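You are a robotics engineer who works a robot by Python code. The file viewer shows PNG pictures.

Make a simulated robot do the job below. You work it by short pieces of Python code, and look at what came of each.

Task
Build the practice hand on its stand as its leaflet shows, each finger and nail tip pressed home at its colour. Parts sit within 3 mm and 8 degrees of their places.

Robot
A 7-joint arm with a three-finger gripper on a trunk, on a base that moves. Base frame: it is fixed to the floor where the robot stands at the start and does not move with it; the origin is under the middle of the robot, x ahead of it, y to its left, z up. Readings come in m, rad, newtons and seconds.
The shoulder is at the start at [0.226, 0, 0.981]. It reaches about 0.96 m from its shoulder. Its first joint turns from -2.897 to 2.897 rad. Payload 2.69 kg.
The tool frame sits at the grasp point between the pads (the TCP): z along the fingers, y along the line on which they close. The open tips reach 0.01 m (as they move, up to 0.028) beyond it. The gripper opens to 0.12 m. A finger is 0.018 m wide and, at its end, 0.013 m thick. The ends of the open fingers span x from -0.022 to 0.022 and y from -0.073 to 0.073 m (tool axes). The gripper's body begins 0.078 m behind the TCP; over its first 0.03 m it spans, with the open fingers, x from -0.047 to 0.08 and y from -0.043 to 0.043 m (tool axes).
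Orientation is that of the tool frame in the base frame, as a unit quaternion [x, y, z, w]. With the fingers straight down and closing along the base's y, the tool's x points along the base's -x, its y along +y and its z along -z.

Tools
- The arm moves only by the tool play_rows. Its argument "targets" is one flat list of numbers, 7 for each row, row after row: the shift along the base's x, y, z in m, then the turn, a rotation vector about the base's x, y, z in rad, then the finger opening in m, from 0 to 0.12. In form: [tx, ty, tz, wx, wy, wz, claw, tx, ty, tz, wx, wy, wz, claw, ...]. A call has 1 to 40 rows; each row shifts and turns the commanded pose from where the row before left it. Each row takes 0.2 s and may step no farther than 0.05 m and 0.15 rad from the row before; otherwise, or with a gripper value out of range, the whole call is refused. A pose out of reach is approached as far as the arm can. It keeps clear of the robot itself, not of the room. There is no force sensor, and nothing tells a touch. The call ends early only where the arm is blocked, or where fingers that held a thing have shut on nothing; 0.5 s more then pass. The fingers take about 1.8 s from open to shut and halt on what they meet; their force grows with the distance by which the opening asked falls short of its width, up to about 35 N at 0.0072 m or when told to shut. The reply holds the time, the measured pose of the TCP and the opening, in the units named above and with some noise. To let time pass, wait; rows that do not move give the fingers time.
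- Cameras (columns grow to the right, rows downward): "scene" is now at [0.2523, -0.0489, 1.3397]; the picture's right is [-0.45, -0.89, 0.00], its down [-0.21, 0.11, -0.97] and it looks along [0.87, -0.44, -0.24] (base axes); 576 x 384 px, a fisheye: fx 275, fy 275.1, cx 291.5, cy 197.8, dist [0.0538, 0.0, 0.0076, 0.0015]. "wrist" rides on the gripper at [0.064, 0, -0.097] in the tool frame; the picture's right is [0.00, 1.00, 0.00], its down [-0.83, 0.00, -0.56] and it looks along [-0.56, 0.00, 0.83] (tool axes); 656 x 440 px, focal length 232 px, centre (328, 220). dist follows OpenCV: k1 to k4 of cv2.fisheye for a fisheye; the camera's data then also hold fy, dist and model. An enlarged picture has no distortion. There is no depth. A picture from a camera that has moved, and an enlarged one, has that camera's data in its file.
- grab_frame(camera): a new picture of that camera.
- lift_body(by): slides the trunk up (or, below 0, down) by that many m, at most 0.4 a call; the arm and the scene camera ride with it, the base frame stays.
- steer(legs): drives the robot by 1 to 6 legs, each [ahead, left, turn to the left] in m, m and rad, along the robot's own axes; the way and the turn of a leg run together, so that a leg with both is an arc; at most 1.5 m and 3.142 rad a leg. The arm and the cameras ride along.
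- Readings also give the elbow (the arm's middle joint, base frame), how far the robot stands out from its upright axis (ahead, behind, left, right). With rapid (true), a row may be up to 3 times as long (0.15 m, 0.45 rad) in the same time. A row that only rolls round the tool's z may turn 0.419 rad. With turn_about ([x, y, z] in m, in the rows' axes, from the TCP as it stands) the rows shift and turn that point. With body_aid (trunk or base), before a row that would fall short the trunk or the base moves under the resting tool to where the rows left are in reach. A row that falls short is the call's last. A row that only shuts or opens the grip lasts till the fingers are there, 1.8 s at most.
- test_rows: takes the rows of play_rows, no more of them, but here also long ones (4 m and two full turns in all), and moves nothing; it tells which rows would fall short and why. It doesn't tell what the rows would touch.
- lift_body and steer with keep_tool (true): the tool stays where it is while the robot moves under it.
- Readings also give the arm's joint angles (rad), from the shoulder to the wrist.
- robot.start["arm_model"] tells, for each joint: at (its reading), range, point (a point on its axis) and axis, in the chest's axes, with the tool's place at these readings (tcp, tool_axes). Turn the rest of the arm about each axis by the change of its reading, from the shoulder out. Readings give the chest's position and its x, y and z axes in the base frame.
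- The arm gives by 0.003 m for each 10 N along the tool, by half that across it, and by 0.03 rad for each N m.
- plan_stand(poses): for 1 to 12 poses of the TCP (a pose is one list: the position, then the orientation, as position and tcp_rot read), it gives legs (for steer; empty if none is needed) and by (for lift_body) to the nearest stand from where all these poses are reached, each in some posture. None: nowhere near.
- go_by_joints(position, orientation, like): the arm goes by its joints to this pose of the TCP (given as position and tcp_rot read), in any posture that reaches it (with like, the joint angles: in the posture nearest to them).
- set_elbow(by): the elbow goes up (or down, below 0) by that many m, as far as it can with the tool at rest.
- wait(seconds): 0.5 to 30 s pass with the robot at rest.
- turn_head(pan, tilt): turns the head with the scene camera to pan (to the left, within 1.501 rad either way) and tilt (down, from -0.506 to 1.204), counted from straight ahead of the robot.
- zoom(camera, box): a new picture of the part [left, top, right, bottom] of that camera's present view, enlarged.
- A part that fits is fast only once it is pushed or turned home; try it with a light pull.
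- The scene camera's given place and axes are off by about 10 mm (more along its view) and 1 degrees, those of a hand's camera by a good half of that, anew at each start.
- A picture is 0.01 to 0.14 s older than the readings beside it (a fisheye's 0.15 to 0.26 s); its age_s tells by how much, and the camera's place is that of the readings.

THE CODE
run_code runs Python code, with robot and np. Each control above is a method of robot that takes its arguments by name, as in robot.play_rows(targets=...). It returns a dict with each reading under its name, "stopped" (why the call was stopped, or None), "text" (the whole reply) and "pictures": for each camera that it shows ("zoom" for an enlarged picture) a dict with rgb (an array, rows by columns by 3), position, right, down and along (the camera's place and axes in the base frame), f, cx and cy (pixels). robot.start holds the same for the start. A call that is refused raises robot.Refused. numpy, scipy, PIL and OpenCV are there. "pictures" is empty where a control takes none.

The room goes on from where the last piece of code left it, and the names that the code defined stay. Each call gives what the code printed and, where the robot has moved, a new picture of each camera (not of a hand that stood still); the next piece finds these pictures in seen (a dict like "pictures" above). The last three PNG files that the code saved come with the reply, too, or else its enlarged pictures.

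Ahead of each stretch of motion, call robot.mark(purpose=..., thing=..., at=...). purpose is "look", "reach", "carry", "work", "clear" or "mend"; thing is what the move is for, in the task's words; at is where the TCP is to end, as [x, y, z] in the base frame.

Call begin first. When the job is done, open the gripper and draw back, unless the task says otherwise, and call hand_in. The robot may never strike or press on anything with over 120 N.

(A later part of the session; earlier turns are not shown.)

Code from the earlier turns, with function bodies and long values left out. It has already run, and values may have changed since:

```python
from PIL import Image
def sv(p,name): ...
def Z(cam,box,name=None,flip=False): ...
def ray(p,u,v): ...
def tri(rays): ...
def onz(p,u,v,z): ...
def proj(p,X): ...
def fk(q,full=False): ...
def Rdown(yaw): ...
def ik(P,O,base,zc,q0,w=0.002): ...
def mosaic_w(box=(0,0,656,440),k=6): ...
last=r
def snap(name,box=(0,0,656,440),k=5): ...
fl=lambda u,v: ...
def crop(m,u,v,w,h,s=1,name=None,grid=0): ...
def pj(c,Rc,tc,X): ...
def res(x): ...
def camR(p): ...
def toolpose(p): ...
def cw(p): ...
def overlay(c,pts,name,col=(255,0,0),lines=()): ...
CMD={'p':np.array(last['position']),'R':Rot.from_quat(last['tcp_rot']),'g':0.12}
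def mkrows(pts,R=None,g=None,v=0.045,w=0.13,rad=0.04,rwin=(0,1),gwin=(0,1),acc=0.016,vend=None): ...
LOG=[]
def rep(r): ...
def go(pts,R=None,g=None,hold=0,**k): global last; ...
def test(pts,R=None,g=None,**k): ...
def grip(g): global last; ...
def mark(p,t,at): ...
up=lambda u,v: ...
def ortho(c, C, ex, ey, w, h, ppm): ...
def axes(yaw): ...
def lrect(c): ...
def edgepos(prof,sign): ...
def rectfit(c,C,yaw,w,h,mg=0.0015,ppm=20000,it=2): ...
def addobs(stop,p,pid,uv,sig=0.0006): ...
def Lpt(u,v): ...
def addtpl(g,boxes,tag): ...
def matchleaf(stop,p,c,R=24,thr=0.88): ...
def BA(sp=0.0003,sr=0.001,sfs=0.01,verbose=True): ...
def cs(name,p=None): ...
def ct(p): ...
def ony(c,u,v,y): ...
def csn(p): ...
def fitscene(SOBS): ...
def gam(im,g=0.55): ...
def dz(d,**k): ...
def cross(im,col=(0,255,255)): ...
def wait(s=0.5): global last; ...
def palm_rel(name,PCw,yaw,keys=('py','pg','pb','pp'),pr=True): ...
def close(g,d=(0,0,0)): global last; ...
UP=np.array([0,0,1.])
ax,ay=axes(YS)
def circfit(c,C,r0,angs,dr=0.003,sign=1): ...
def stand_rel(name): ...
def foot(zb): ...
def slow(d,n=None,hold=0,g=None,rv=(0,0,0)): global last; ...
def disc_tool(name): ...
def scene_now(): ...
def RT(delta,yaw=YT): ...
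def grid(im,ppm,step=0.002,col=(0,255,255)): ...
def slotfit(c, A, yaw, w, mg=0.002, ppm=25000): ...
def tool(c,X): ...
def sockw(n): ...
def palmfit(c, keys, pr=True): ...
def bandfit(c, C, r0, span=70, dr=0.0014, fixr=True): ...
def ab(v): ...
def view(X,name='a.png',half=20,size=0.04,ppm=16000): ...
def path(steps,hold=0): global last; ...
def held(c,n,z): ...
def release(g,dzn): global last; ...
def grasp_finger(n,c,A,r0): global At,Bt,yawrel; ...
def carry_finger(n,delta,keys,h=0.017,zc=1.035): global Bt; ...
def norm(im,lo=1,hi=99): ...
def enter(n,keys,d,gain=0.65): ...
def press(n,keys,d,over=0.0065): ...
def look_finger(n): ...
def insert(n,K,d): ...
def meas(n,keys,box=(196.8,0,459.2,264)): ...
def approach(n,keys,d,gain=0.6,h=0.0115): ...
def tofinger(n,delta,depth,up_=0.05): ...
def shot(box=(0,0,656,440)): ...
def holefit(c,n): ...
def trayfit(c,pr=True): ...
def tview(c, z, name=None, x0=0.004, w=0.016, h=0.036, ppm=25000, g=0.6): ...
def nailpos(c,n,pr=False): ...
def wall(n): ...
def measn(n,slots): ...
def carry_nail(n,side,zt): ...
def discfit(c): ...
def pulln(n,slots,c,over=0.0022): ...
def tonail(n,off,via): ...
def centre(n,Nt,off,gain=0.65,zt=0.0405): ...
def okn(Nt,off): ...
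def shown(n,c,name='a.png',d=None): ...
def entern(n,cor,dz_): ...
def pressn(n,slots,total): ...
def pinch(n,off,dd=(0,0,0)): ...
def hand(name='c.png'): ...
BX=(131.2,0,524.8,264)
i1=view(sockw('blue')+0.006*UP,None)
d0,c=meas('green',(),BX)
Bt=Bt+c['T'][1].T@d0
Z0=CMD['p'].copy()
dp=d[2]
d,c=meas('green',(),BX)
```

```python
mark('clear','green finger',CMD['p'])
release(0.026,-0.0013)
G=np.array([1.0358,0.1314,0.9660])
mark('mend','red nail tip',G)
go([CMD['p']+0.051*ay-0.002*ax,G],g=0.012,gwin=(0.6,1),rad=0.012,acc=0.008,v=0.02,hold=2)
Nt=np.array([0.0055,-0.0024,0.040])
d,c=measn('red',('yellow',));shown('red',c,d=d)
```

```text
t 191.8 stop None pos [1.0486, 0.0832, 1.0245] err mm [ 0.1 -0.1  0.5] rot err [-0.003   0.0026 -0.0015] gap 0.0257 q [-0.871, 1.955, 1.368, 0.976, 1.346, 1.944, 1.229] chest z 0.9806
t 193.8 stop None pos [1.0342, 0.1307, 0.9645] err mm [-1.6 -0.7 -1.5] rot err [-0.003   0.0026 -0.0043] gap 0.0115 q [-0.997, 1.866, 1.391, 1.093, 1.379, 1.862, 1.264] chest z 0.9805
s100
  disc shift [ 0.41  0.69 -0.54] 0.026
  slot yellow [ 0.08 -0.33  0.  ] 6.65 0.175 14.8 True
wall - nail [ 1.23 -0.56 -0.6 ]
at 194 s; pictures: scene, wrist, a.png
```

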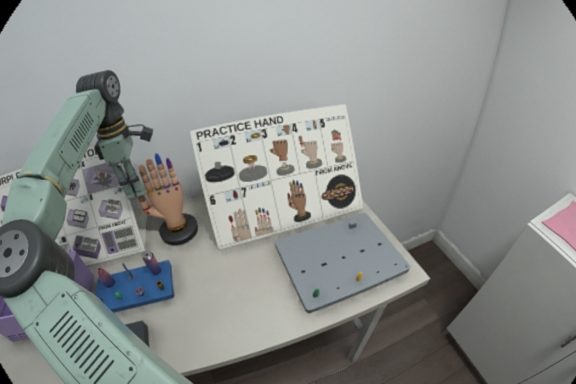

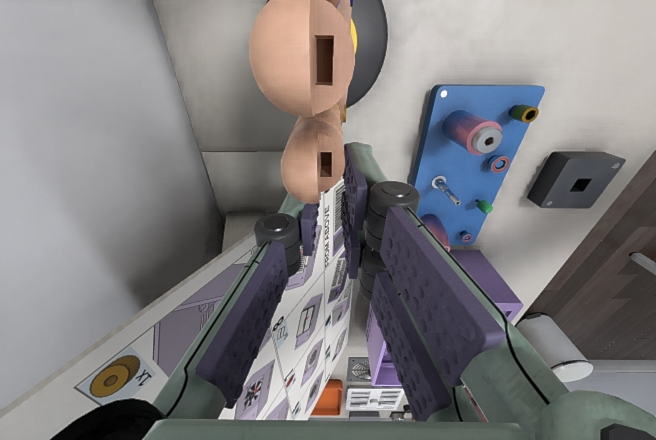

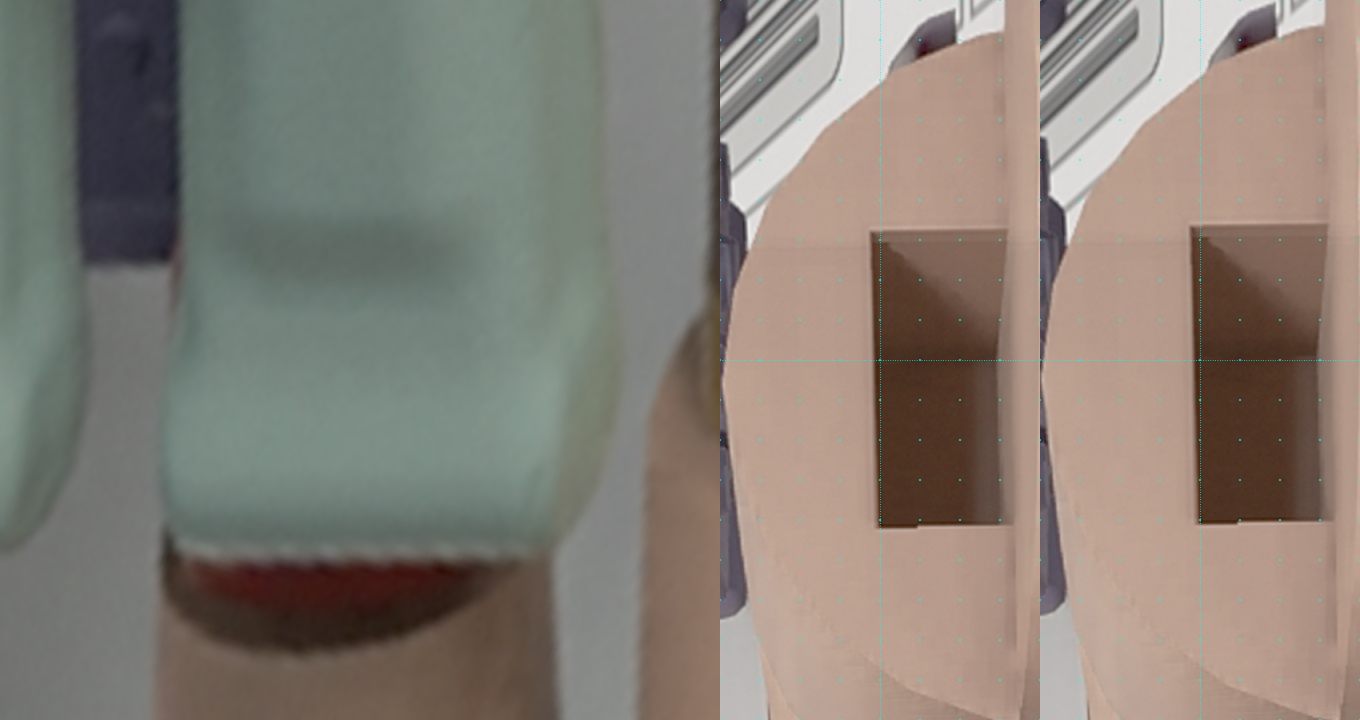

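```python
d,c=measn('red',('yellow',));shown('red',c,d=d);hand('c.png')
Image.fromarray(robot.grab_frame(camera='wrist')['pictures']['wrist']['rgb']).save('b.png')
```

```text
s101
  disc shift [ 0.41  0.69 -0.54] 0.027
  slot yellow [ 0.08 -0.33  0.  ] 6.65 0.175 14.4 True
wall - nail [ 1.23 -0.56 -0.61]
at 194 s; pictures: a.png, c.png, b.png
```

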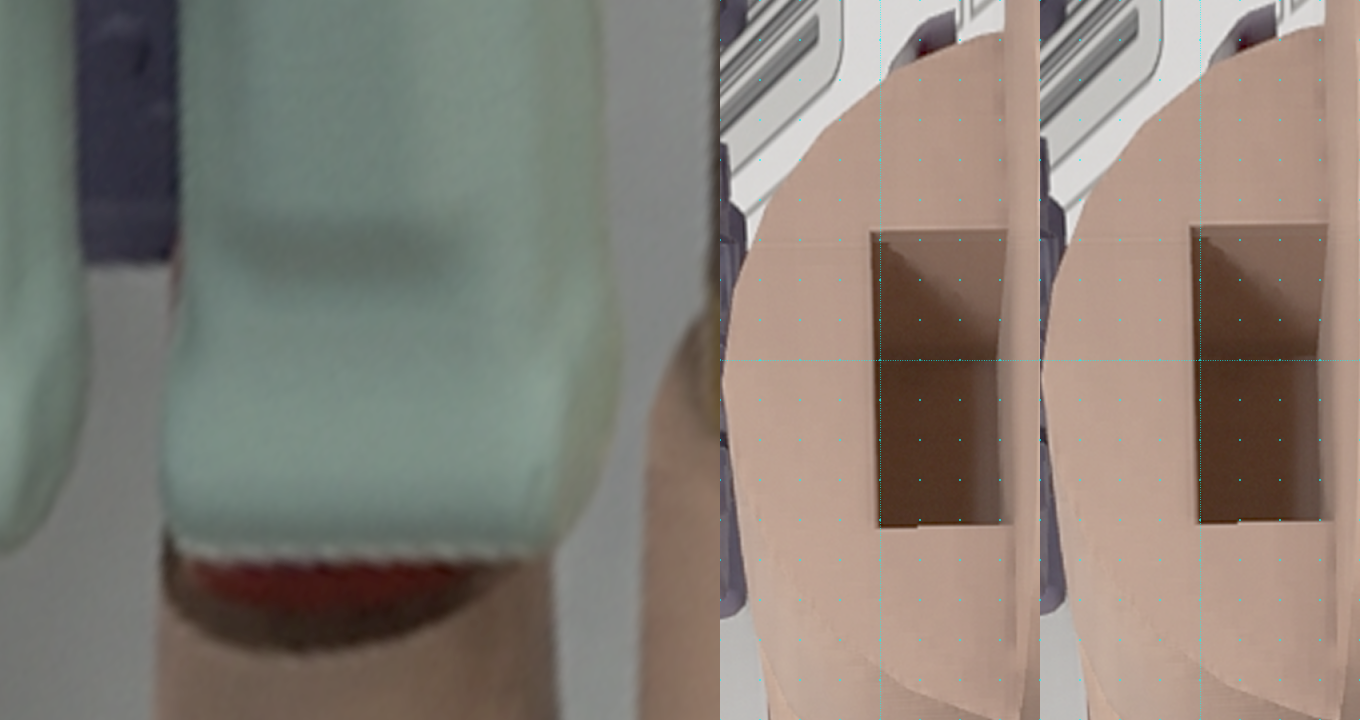

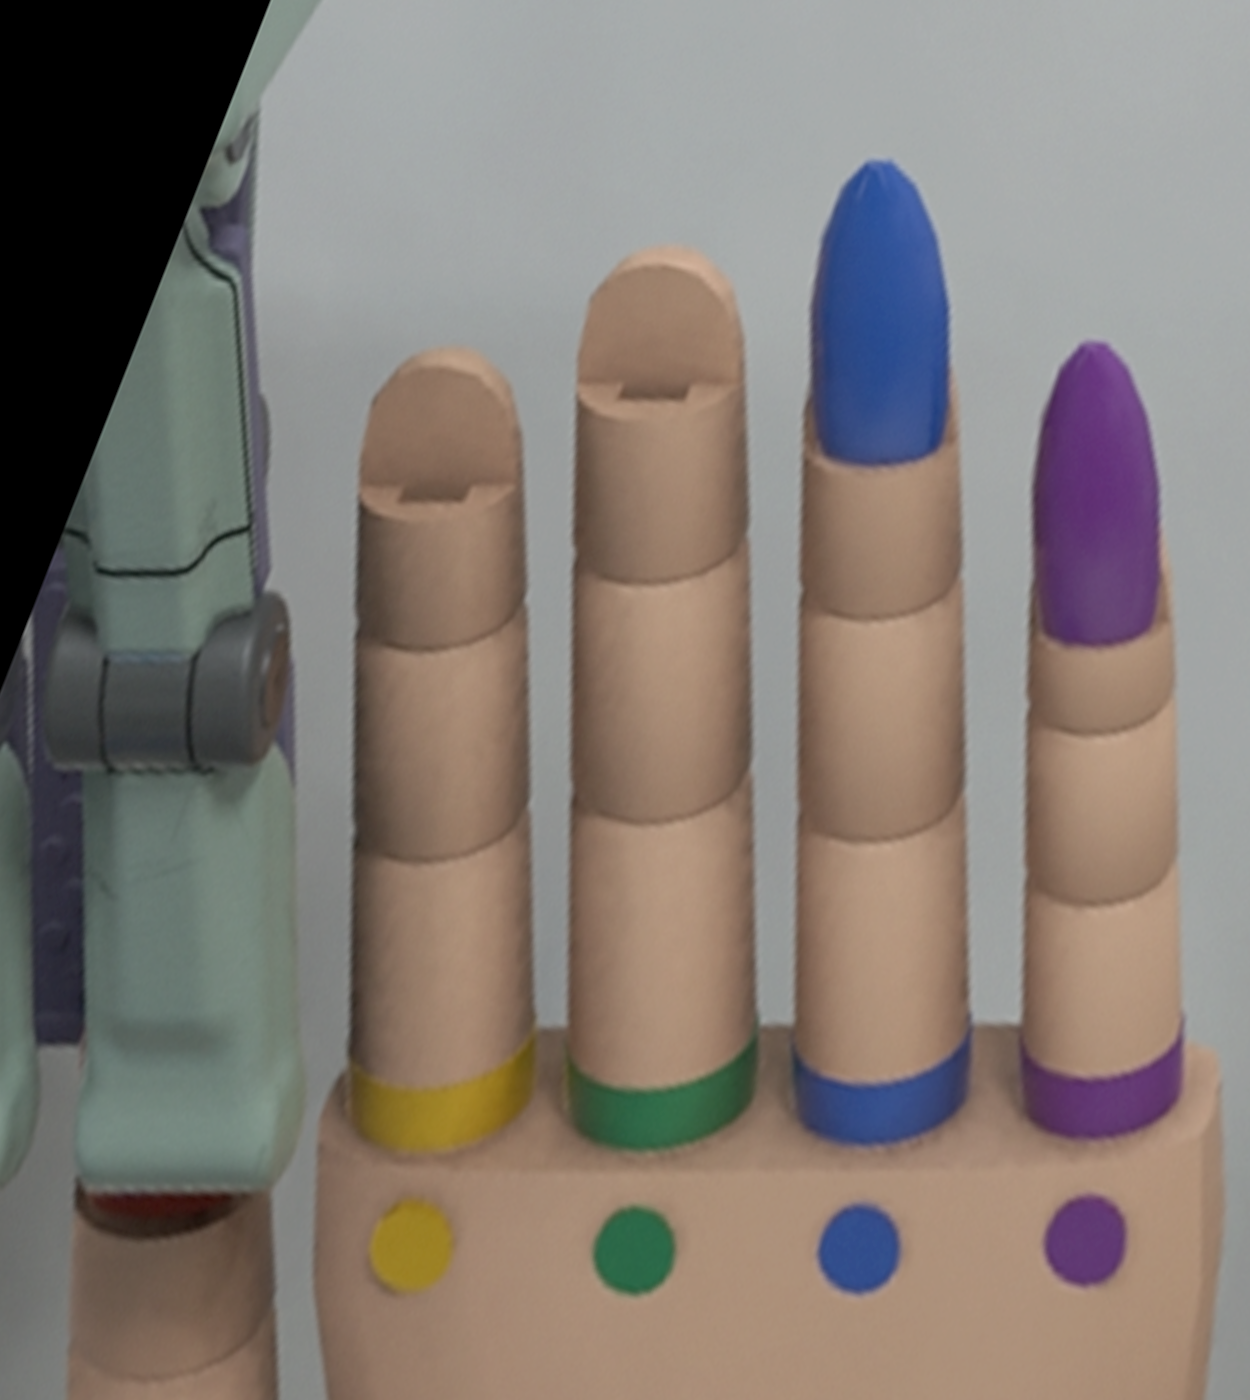

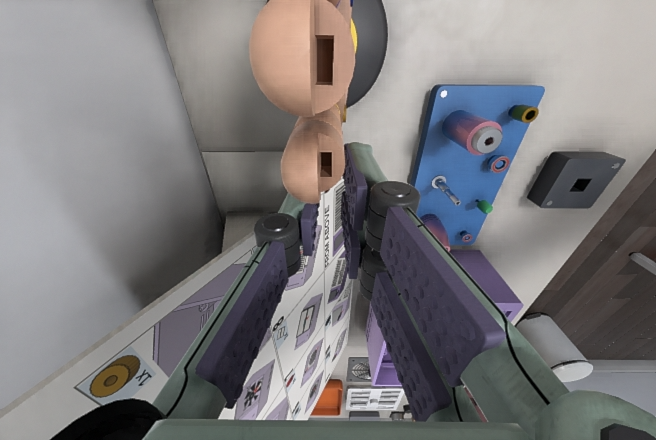

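```python
close(0.0,0.0009*ax-0.0003*ay)
d,c=measn('red',('yellow',));shown('red',c,d=d)
print(last['position'] if 'position' in last else last.keys())
```

```text
t 194.7 stop None pos [1.0365, 0.1298, 0.9658] err mm [-0.2 -1.4 -0.2] rot err [-0.0059  0.0024 -0.0015] gap 0.0043 q [-0.991, 1.866, 1.393, 1.084, 1.381, 1.864, 1.267] chest z 0.9805
s102
  disc shift [-0.34 -0.63 -0.68] 0.027
  slot yellow [ 0.08 -0.32  0.  ] 6.63 0.168 11.7 True
wall - nail [ 0.09 -0.29 -0.31]
[1.0365, 0.1298, 0.9658]
at 195 s; pictures: scene, wrist, a.png
```

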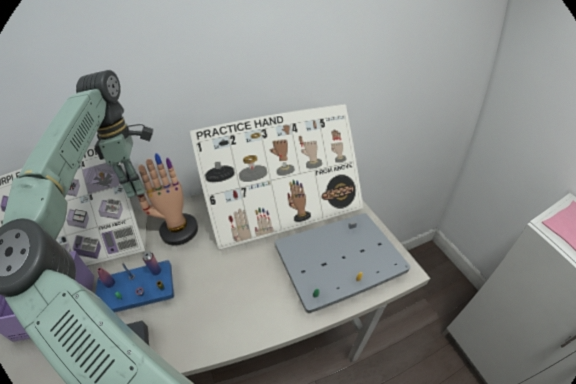

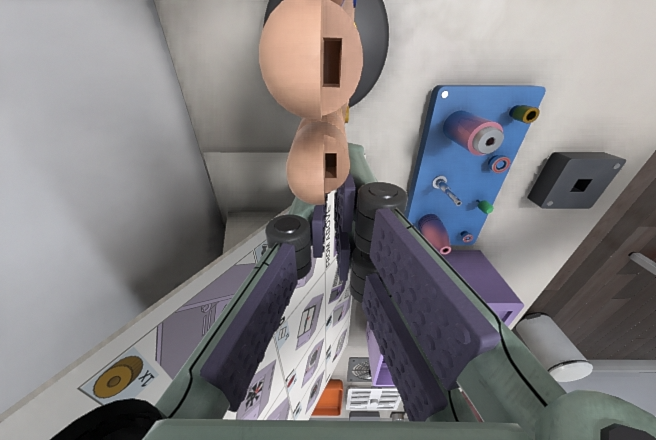

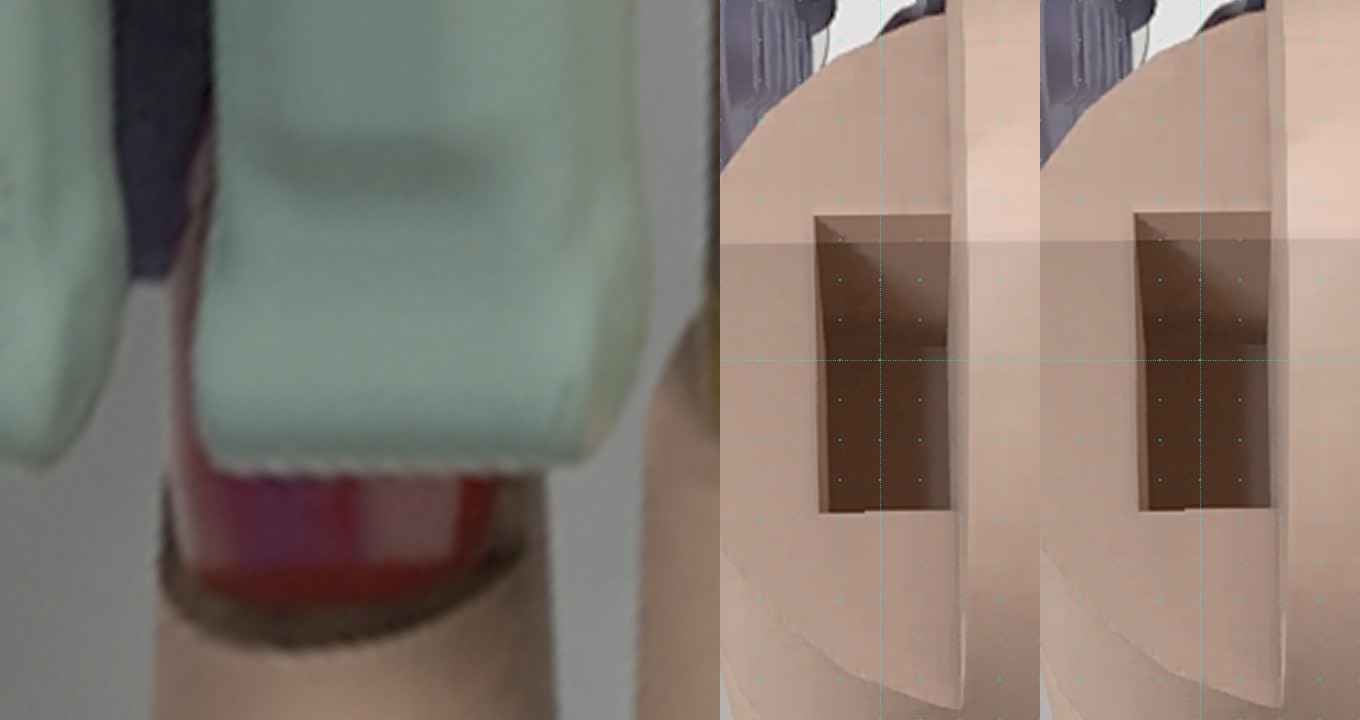

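```python
z0=CMD['p'][2];rec=[(0,d[2]*1e3,last['position'][2])]
mark('work','red nail tip',CMD['p']+0.002*UP)
ims=[view(wall('red')+0.002*UP,None,size=0.022,ppm=20000)]
for s in (0.0011,0.0006,0.0006):
    slow([0,0,s],2,hold=3)
    d,c=measn('red',('yellow',));rec.append(((CMD['p'][2]-z0)*1e3,d[2]*1e3,last['position'][2]))
    ims.append(view(wall('red')+0.002*UP,None,size=0.022,ppm=20000))
    if d[2]<-0.0011: break
print(np.array(rec).round(4));Image.fromarray(np.hstack(ims)).save('a.png')
```

```text
t 195.8 stop None pos [1.0369, 0.1299, 0.9659] err mm [ 0.2 -1.3 -1.2] rot err [-0.002   0.0069 -0.0043] gap 0.0043 q [-0.988, 1.868, 1.395, 1.077, 1.381, 1.868, 1.271] chest z 0.9805
s103
  disc shift [-0.07  0.38 -0.34] 0.028
  slot yellow [ 0.   -0.51  0.  ] 6.62 0.161 13.0 True
wall - nail [ 0.01 -0.27 -0.45]
t 196.9 stop None pos [1.0351, 0.1304, 0.9675] err mm [-1.6 -0.8 -0.2] rot err [-0.0017  0.0041 -0.0043] gap 0.0043 q [-0.988, 1.869, 1.393, 1.079, 1.381, 1.868, 1.271] chest z 0.9805
s104
  disc shift [ 1.01 -0.38 -0.3 ] 0.028
  slot yellow [-0.2  -0.43  0.  ] 6.63 0.163 13.5 True
wall - nail [ 0.   -0.32 -1.58]
[[ 0.     -0.3142  0.9658]
 [ 1.1    -0.449   0.9659]
 [ 1.7    -1.5801  0.9675]]
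at 197 s; pictures: scene, wrist, a.png
```

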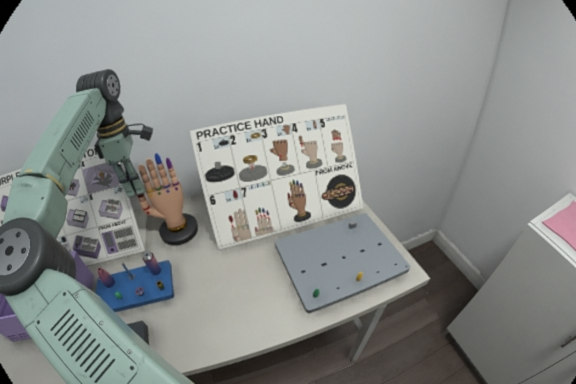

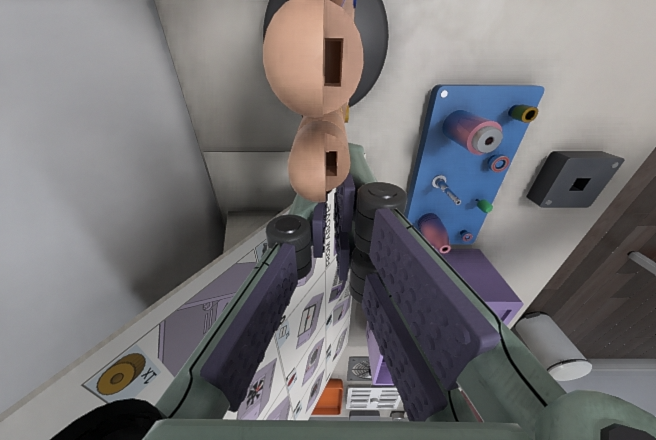

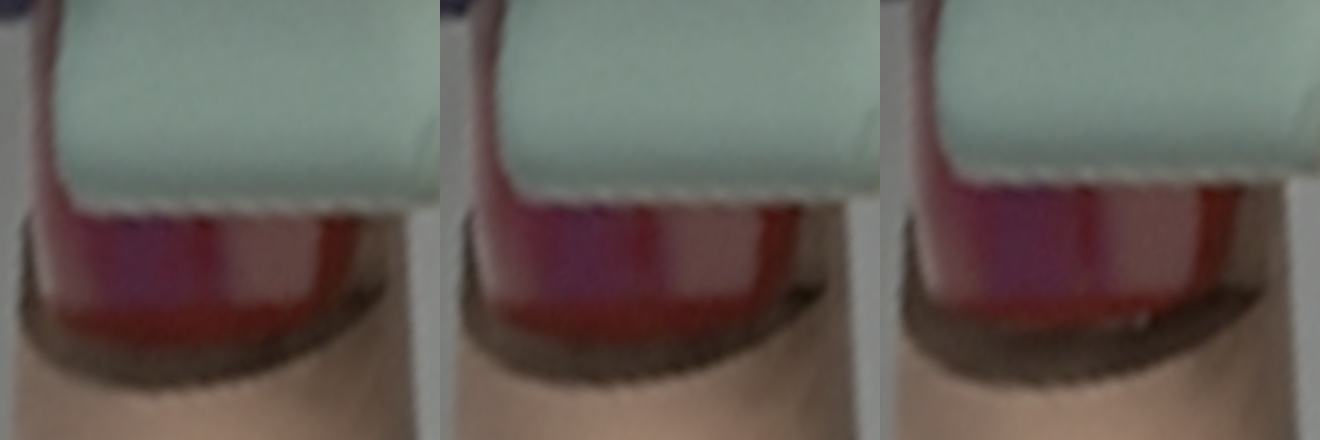

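```python
for cm,l in LOG:
    t=l.get('time',l.get('t'))
    if t is None: print(l.keys());break
    if t>120: print(round(t,1),(cm['p']*1e3).round(1),'err',((np.array(l['position'])-cm['p'])*1e3).round(1),cm['g'],l.get('opening',l.get('claw')))
print(LOG[-1][1].keys())
```

```text
125.1 [1032.3  129.7  977.9] err [ 1.6 -0.6 -0.7] 0.0 None
126.4 [1034.5  131.2  974.4] err [ 0.1 -0.6 -0.7] 0.0 None
127.9 [1035.4  131.7  970.4] err [-0.5 -0.3  0.4] 0.0 None
128.6 [1035.6  131.7  967.9] err [-0.   1.2  2.3] 0.0 None
129.9 [1035.6  131.7  959. ] err [-1.3 -2.4  5.2] 0.0 None
131.0 [1035.6  131.7  967. ] err [ 0.7  0.3 -1.4] 0.0 None
135.8 [ 781.  -304.7  833.9] err [-1.  -0.7 -0.9] 0.015 None
136.6 [ 781.3 -304.1  835.5] err [-1.6 -0.8 -0.9] 0.012 None
141.5 [1048.7   26.9 1034.2] err [-0.1 -0.7 -0.1] 0.0 None
142.8 [1051.4   27.7 1030.2] err [ 0.3 -0.1  1. ] 0.0 None
144.2 [1052.1   28.  1024.5] err [ 0.1 -0.1  2.4] 0.0 None
145.7 [1052.1   28.  1016.5] err [-1.7 -0.4  4. ] 0.0 None
146.8 [1052.1   28.  1023.5] err [-0.7  0.7 -0.6] 0.0 None
147.7 [1052.1   28.  1025.2] err [-0.3  0.7 -0.7] 0.0 None
148.8 [1051.9   28.  1032.7] err [ 0.8 -0.1  0.4] 0.0 None
150.1 [1051.8   28.2 1024.5] err [0.1 1.2 2.2] 0.0 None
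151.6 [1051.8   28.2 1013.5] err [-0.4 -0.3  6.7] 0.0 None
152.7 [1051.8   28.2 1022.8] err [-0.   0.  -2.2] 0.0 None
153.6 [1051.8   28.2 1024.1] err [ 1.   1.2 -1.6] 0.0 None
154.6 [1051.9   28.  1031.5] err [1.2 0.4 0.7] 0.0 None
155.9 [1051.8   28.2 1024. ] err [0.5 0.  2.5] 0.0 None
157.4 [1051.8   28.2 1013.5] err [-1.3 -0.5  7.9] 0.0 None
158.5 [1051.8   28.2 1021.7] err [-0.8 -0.1  0.2] 0.0 None
163.5 [ 805.8 -458.7  833.9] err [-0.5 -0.1  1.2] 0.015 None
164.3 [ 806.  -458.   834.4] err [-0.  -0.4  1.4] 0.012 None
165.0 [ 806.7 -457.9  833.8] err [-0.4 -0.   1. ] 0.012 None
170.4 [1045.1   49.3 1051.8] err [-0.9  0.6  0.6] 0.0 None
171.7 [1048.9   50.1 1047.8] err [-0.9 -0.8 -0.7] 0.0 None
173.0 [1049.4   50.8 1042.4] err [-1.2 -0.8  2.1] 0.0 None
174.9 [1050.    50.9 1032.5] err [-1.6 -1.5  6.1] 0.0 None
176.2 [1049.7   50.9 1039.4] err [-0.9 -1.5 -0.7] 0.0 None
178.6 [1053.7   51.  1012.5] err [-1.4  0.5 -0.4] 0.026 None
180.9 [1053.7   51.  1015. ] err [-1.5  0.4 -2.8] 0.008 None
181.8 [1053.7   51.  1015.7] err [-1.4  0.3 -3.5] 0.008 None
182.7 [1053.7   51.  1016.4] err [-1.1 -0.6  0.6] 0.008 None
184.0 [1053.6   51.3 1007.5] err [-0.3  0.1  5. ] 0.008 None
185.3 [1053.6   51.3 1014. ] err [-0.   0.2 -1.4] 0.008 None
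187.5 [1048.5   83.3 1025. ] err [-2.  -0.3 -0.4] 0.026 None
189.6 [1048.5   83.3 1019.2] err [-1.  -0.4  4.9] 0.008 None
190.9 [1048.5   83.3 1025.3] err [-0.7 -0.2 -1.2] 0.008 None
193.8 [1035.8  131.4  966. ] err [-1.6 -0.7 -1.5] 0.012 None
195.8 [1036.7  131.2  967.1] err [ 0.2 -1.3 -1.2] 0.0 None
196.9 [1036.7  131.2  967.7] err [-1.6 -0.8 -0.2] 0.0 None
dict_keys(['stopped', 'text', 'time', 'position', 'tcp_rot', 'finger_gap', 'joint angles', 'elbow', "joints allow a turn about the tool's z of", 'trunk travel left (down, up)', 'robot x, y, heading', 'stands out', 'chest position', 'chest axes', 'head pan, tilt'])
at 197 s; pictures: none, as the robot has not moved
```

```python
mark('mend','red nail tip',[CMD['p'][0],CMD['p'][1],z0])
slow([0,0,z0+0.009-CMD['p'][2]],3,hold=3)
d,c=measn('red',('yellow',));Image.fromarray(view(wall('red')+0.006*UP,None,size=0.03,ppm=20000)).save('a.png')
```

```text
t 198.2 stop None pos [1.0342, 0.1305, 0.9757] err mm [-2.5 -0.7  0.7] rot err [-0.0043  0.0011 -0.0028] gap 0.0043 q [-0.983, 1.881, 1.388, 1.061, 1.375, 1.878, 1.278] chest z 0.9805
s105
  disc shift [ 0.2  -0.21 -0.93] 0.028
  slot yellow [-0.07 -0.24  0.  ] 6.62 0.165 13.0 True
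wall - nail [ -0.1   -0.14 -10.77]
at 198 s; pictures: scene, wrist, a.png
```

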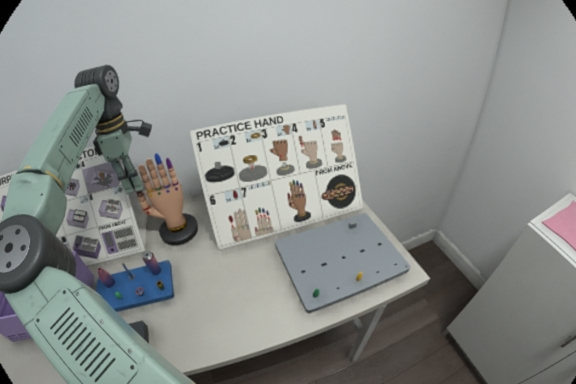

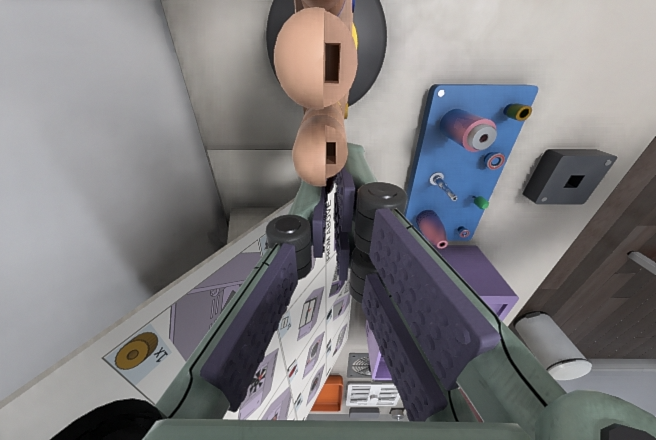

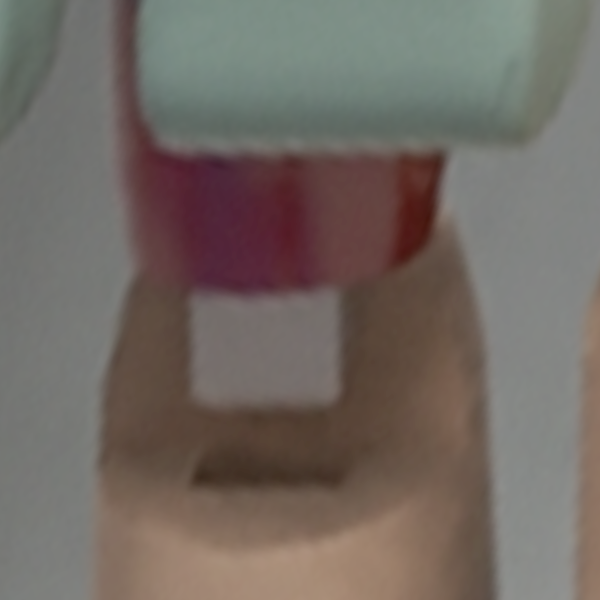

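```python
mark('work','red nail tip',[CMD['p'][0],CMD['p'][1],z0])
slow([0,0,z0+0.002-CMD['p'][2]],4,hold=2)
d,c=measn('red',('yellow',));Image.fromarray(view(wall('red')+0.006*UP,None,size=0.03,ppm=20000)).save('a.png')
```

```text
t 199.5 stop None pos [1.0355, 0.1317, 0.9703] err mm [-1.2  0.5  2.3] rot err [-0.0041 -0.0017 -0.0028] gap 0.0043 q [-0.99, 1.871, 1.389, 1.079, 1.379, 1.868, 1.271] chest z 0.9806
s106
  disc shift [ 0.81 -0.74 -1.34] 0.033
  slot yellow [-0.05 -0.01  0.  ] 6.62 0.175 12.2 True
wall - nail [ 0.39 -0.19 -4.68]
at 200 s; pictures: scene, wrist, a.png
```

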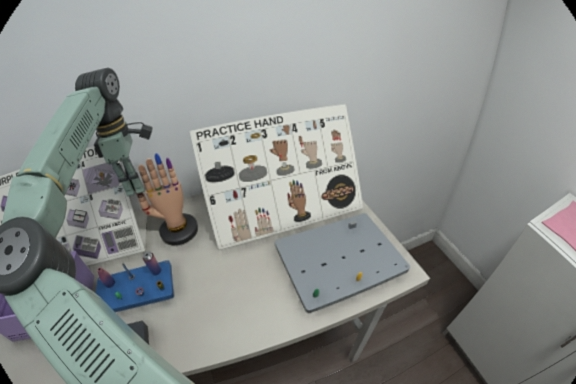

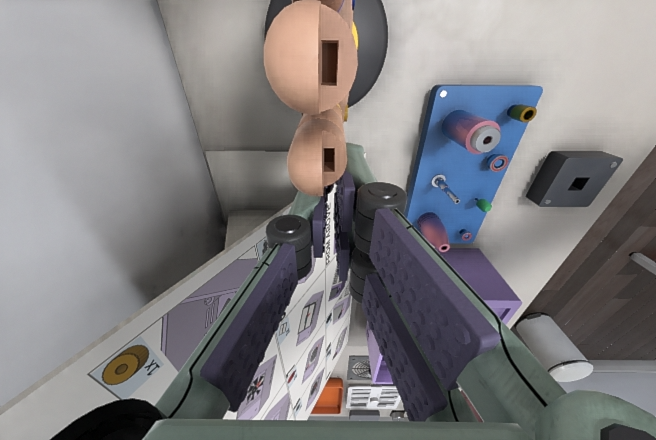

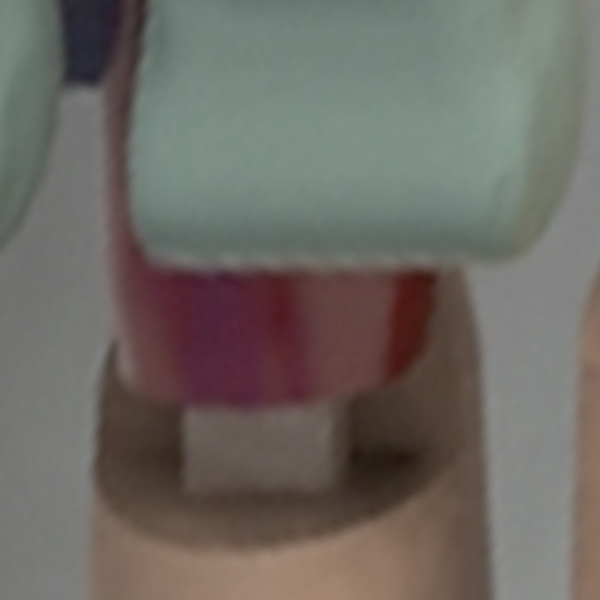

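```python
rec=[];ims=[]
for zz,n_,lat in ((-0.001,2,0.0003),(-0.006,3,0.0002)):
    slow(lat*ax+[0,0,z0+zz-CMD['p'][2]],n_,hold=2)
    d,c=measn('red',('yellow',));rec.append(((CMD['p'][2]-z0)*1e3,d[2]*1e3,last['position'][2]))
    ims.append(view(wall('red')+0.002*UP,None,size=0.022,ppm=20000))
print(np.array(rec).round(4));Image.fromarray(np.hstack(ims)).save('a.png')
```

```text
t 200.4 stop None pos [1.0351, 0.1314, 0.9692] err mm [-1.9  0.1  4.2] rot err [-0.0043  0.0011 -0.0028] gap 0.0043 q [-0.988, 1.869, 1.391, 1.077, 1.379, 1.868, 1.271] chest z 0.9806
s107
  disc shift [ 0.76 -0.17  0.44] 0.029
  slot yellow [-0.17 -0.14  0.  ] 6.64 0.174 10.8 True
wall - nail [ 0.27 -0.03 -3.65]
t 201.5 stop None pos [1.035, 0.1306, 0.9651] err mm [-2.2 -0.7  5.1] rot err [-0.0043  0.0011 -0.0028] gap 0.0043 q [-0.991, 1.864, 1.393, 1.084, 1.382, 1.862, 1.269] chest z 0.9807
s108
  disc shift [ 1.3   0.02 -0.72] 0.024
  slot yellow [-0.26 -0.12  0.  ] 6.61 0.179 14.3 True
wall - nail [ 0.27 -0.19  0.08]
[[-1.     -3.646   0.9692]
 [-6.      0.0787  0.9651]]
at 202 s; pictures: scene, wrist, a.png
```

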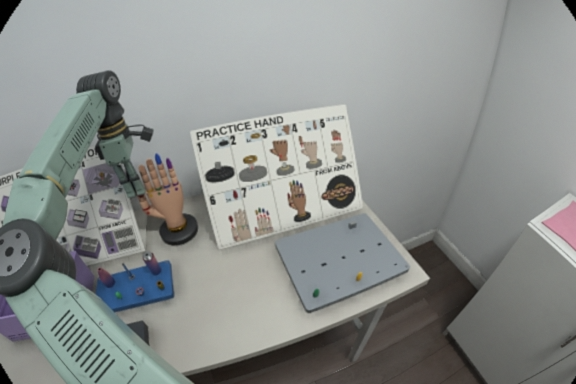

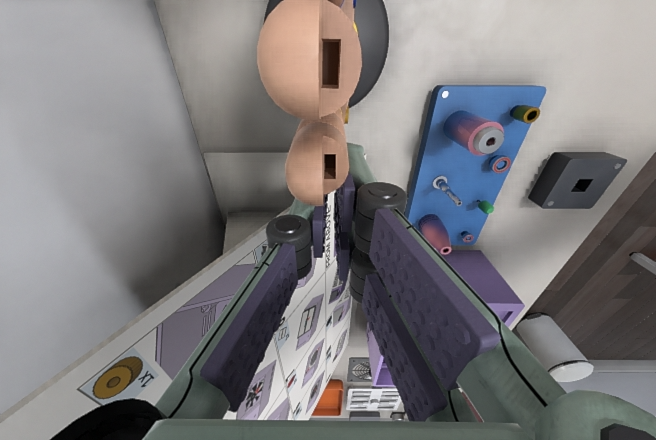

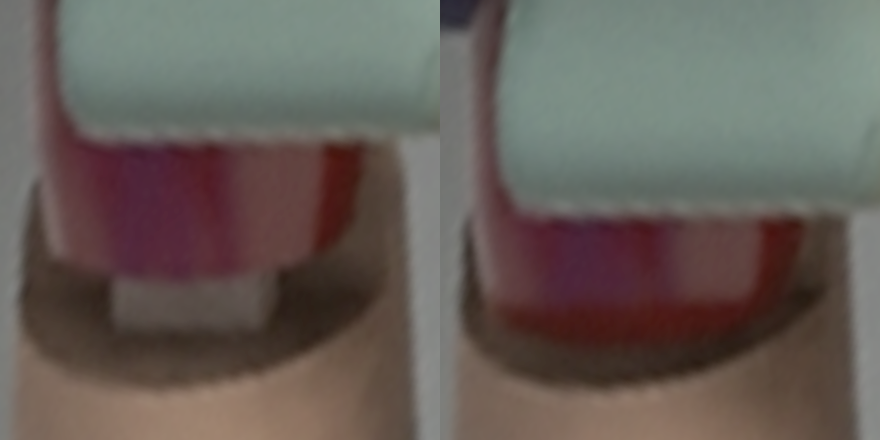

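```python
up=(z0+0.0004-(CMD['p'][2]-0.0018))
path([-0.0018*UP,0*UP,0*UP]+[up/4*UP-0.0001*ax]*4,hold=3)
d,c=measn('red',('yellow',));print((CMD['p'][2]-z0)*1e3)
ims.append(view(wall('red')+0.002*UP,None,size=0.022,ppm=20000));Image.fromarray(np.hstack(ims)).save('a.png')
```

```text
t 203.6 stop None pos [1.0351, 0.1306, 0.9654] err mm [-1.7 -0.7 -1. ] rot err [-0.0048  0.0067 -0.0043] gap 0.0043 q [-0.991, 1.868, 1.393, 1.084, 1.379, 1.864, 1.269] chest z 0.9804
s109
  disc shift [ 0.28 -0.13 -0.01] 0.026
  slot yellow [ 0.17 -0.23  0.  ] 6.63 0.161 11.9 True
wall - nail [ 0.23 -0.23 -0.3 ]
0.39999999999995595
at 204 s; pictures: scene, wrist, a.png
```

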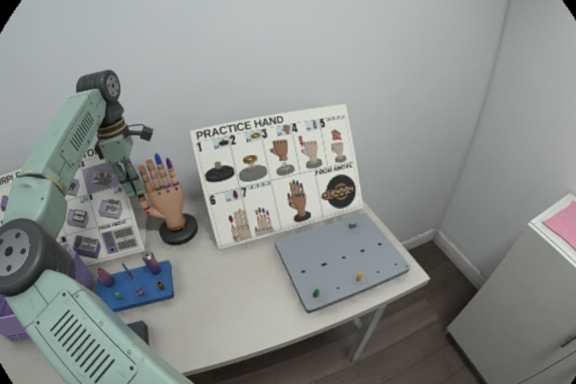

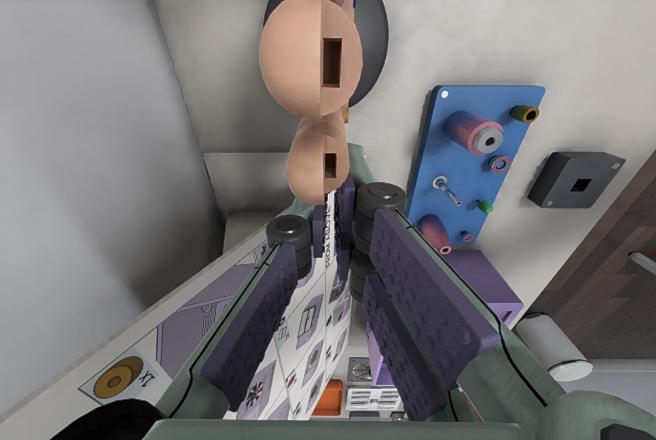

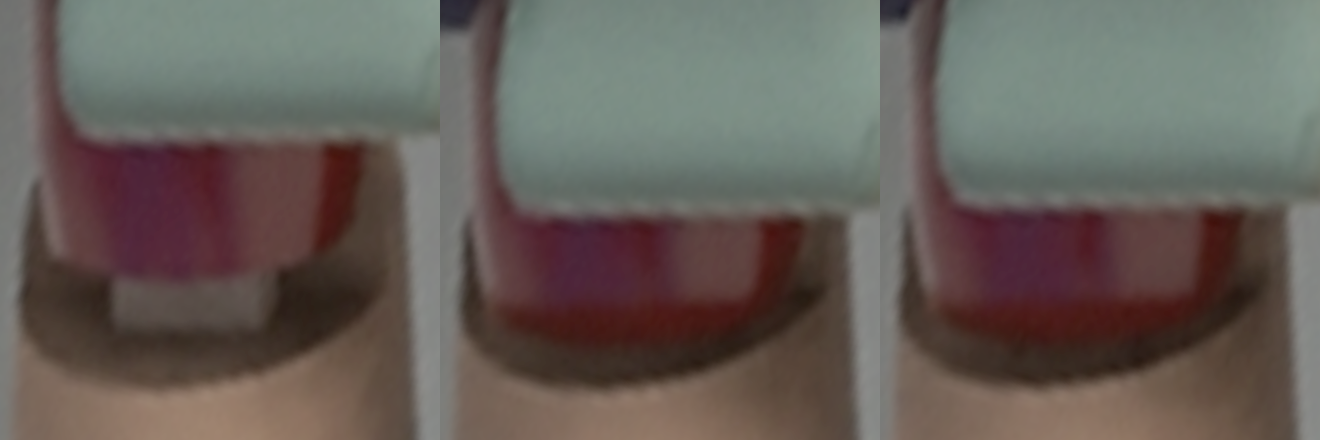

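```python
mark('clear','red nail tip',CMD['p']+0.05*UP)
release(0.014,-0.001)
p=CMD['p']+0.05*UP
Nt,c=tonail('yellow',0.0055,[p,p-0.09*ax]);print(Nt,okn(Nt,0.0055));hand('c.png')
```

```text
t 204.3 stop None pos [1.0354, 0.132, 0.9668] err mm [-1.4  0.7  1.4] rot err [0.0054 0.0033 0.0042] gap 0.0141 q [-0.991, 1.869, 1.395, 1.086, 1.384, 1.862, 1.26] chest z 0.9806
t 208.6 stop None pos [0.7861, -0.3444, 0.835] err mm [-1.4  0.7  1.1] rot err [-0.0026 -0.003   0.0029] gap 0.0141 q [-0.508, 1.855, 1.452, 2.185, 1.272, 1.501, -0.278] chest z 0.9802
s110
  hole red [ 0.22 -0.99  0.  ] 12.67 7.33 3.3 True
  hole purple [ 0.23 -1.17  0.  ] 8.13 7.35 4.7 True
  hole green [ 0.28 -1.32  0.  ] 11.5 7.46 6.8 True
tray shift [ 0.02 -1.32  0.41] [-0.4 -0.  -0.2  0.2  0.5 -0.1  0.5]
nail in tool [ 5.53 -3.94 40.99]
[ 0.0055 -0.0039  0.041 ] False
at 209 s; pictures: scene, wrist, a.png, c.png
```

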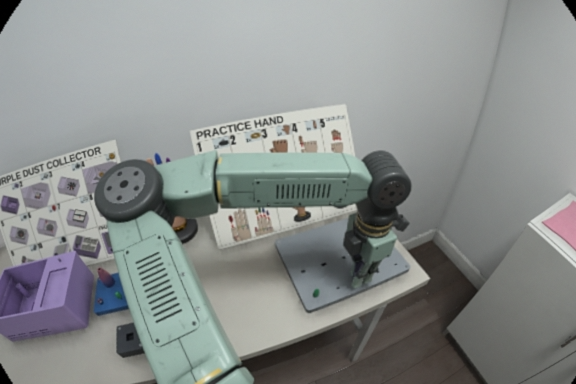

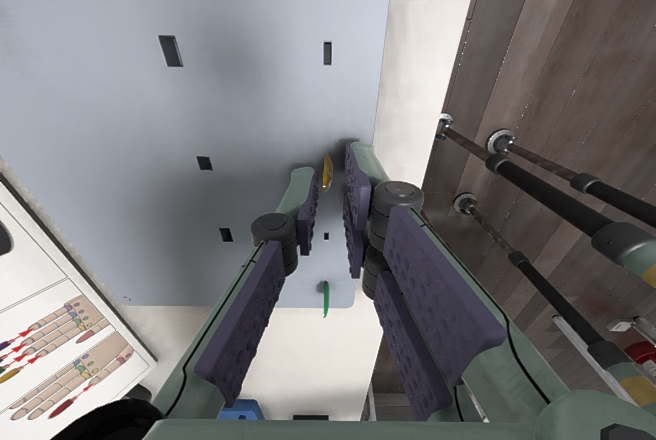

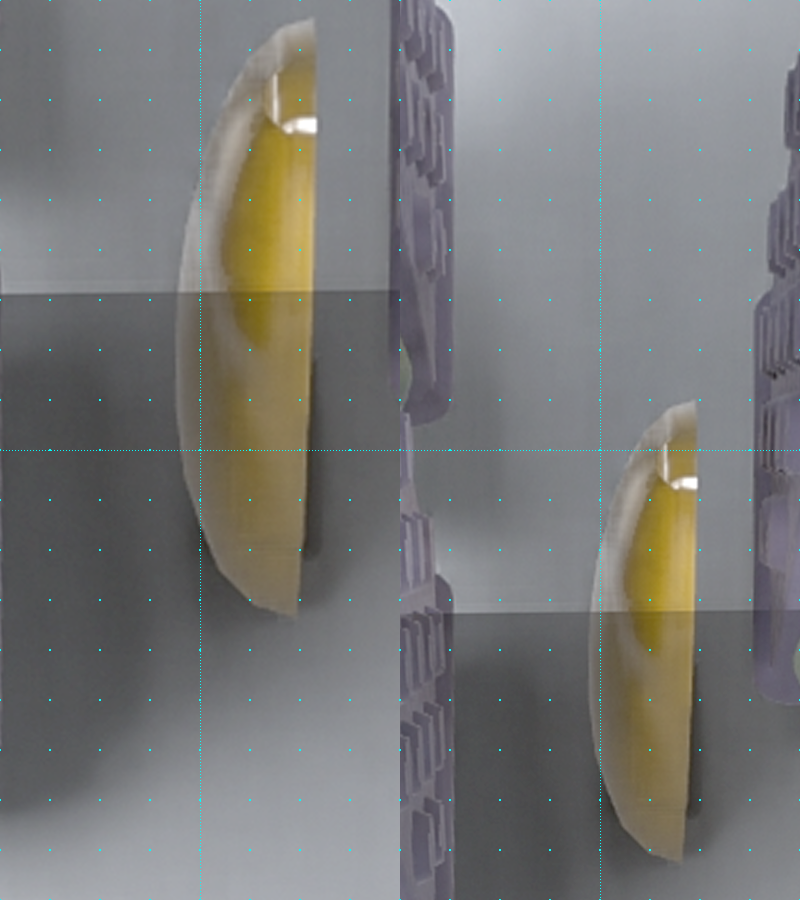

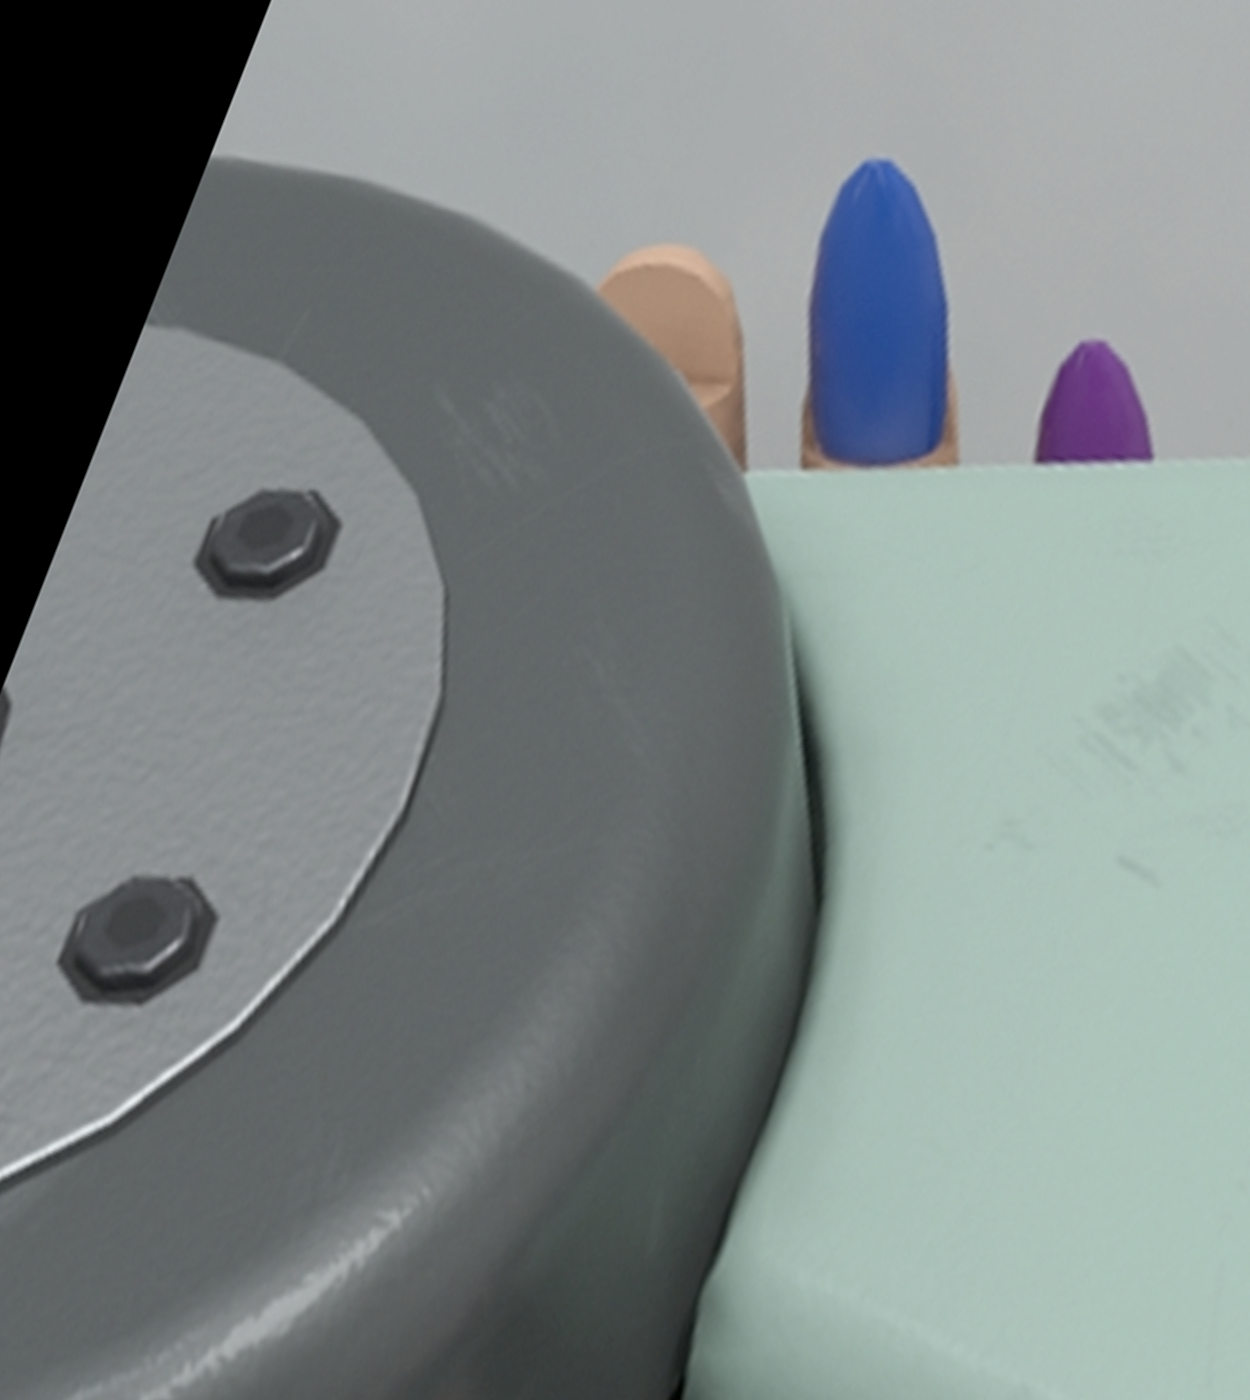

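```python
Nt,c=centre('yellow',Nt,0.0055,0.7);print(Nt,okn(Nt,0.0055))
if okn(Nt,0.0055):
    Nt,c=pinch('yellow',0.0055);print(Nt)
```

```text
t 209.4 stop None pos [0.788, -0.3436, 0.8354] err mm [-0.7  1.4  1.9] rot err [-0.0041 -0.0017  0.0029] gap 0.0108 q [-0.51, 1.854, 1.454, 2.185, 1.274, 1.499, -0.272] chest z 0.9802
s111
tray shift [-0.14 -0.56 -0.05] [ 0.5  0.2 -0.1 -0.4 -0.2  0.2 -0.1]
nail in tool [ 6.28 -2.5  40.1 ]
[ 0.0063 -0.0025  0.0401] True
t 210.4 stop None pos [0.788, -0.3436, 0.8353] err mm [-0.7  1.4  1.8] rot err [-0.0041 -0.0017  0.0029] gap 0.0043 q [-0.511, 1.854, 1.454, 2.185, 1.274, 1.499, -0.272] chest z 0.9802
s112
tray shift [-0.14 -0.63  0.  ] [ 0.6  0.1 -0.1 -0.4 -0.3  0.2  0. ]
nail in tool [ 6.34 -2.42 40.05]
[ 0.0063 -0.0024  0.04  ]
at 210 s; pictures: scene, wrist, b.png
```

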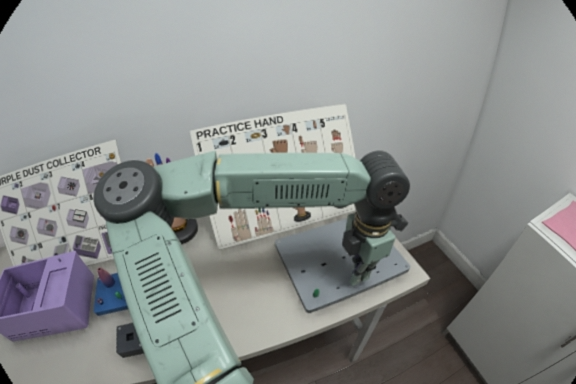

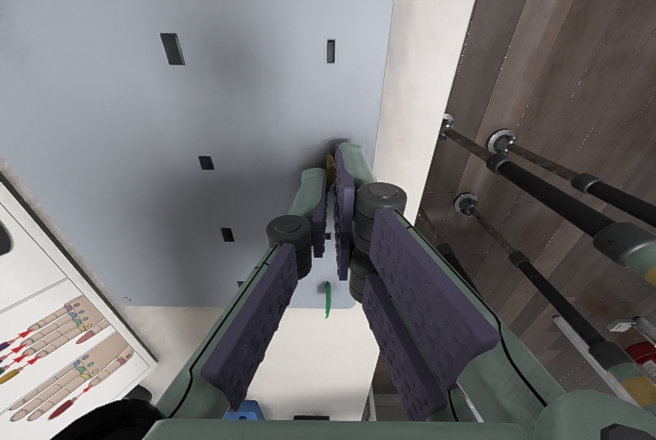

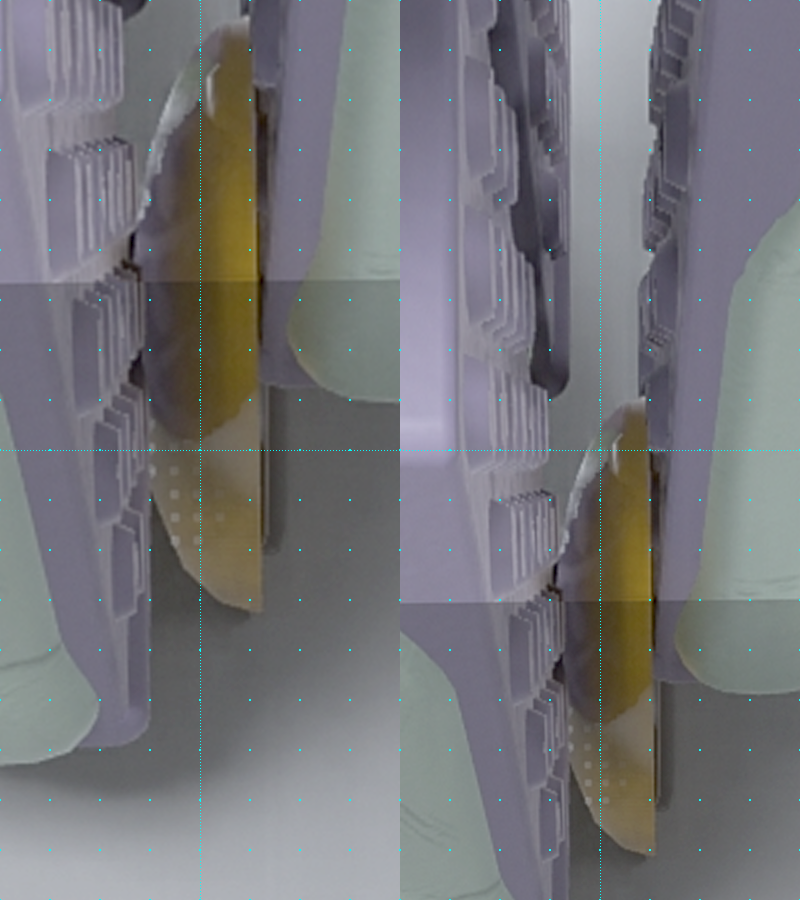

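```python
Nt[1]=-0.0024
carry_nail('yellow',-0.005,0.028)
d,c=measn('yellow',('green',));shown('yellow',c,d=d);hand('c.png')
```

```text
every row is in reach
t 214.7 stop None pos [1.0357, 0.1054, 1.049] err mm [-0.7  1.5  1.4] rot err [-0.0026 -0.003   0.0029] gap 0.0043 q [-0.892, 1.979, 1.34, 0.927, 1.358, 1.988, 1.278] chest z 0.9805
s113
  disc shift [ 0.72  0.36 -1.19] 0.03
  slot green [-0.03  0.01  0.  ] 6.85 0.132 11.7 True
wall - nail [  4.16  -0.32 -13.47]
at 215 s; pictures: scene, wrist, a.png, c.png
```

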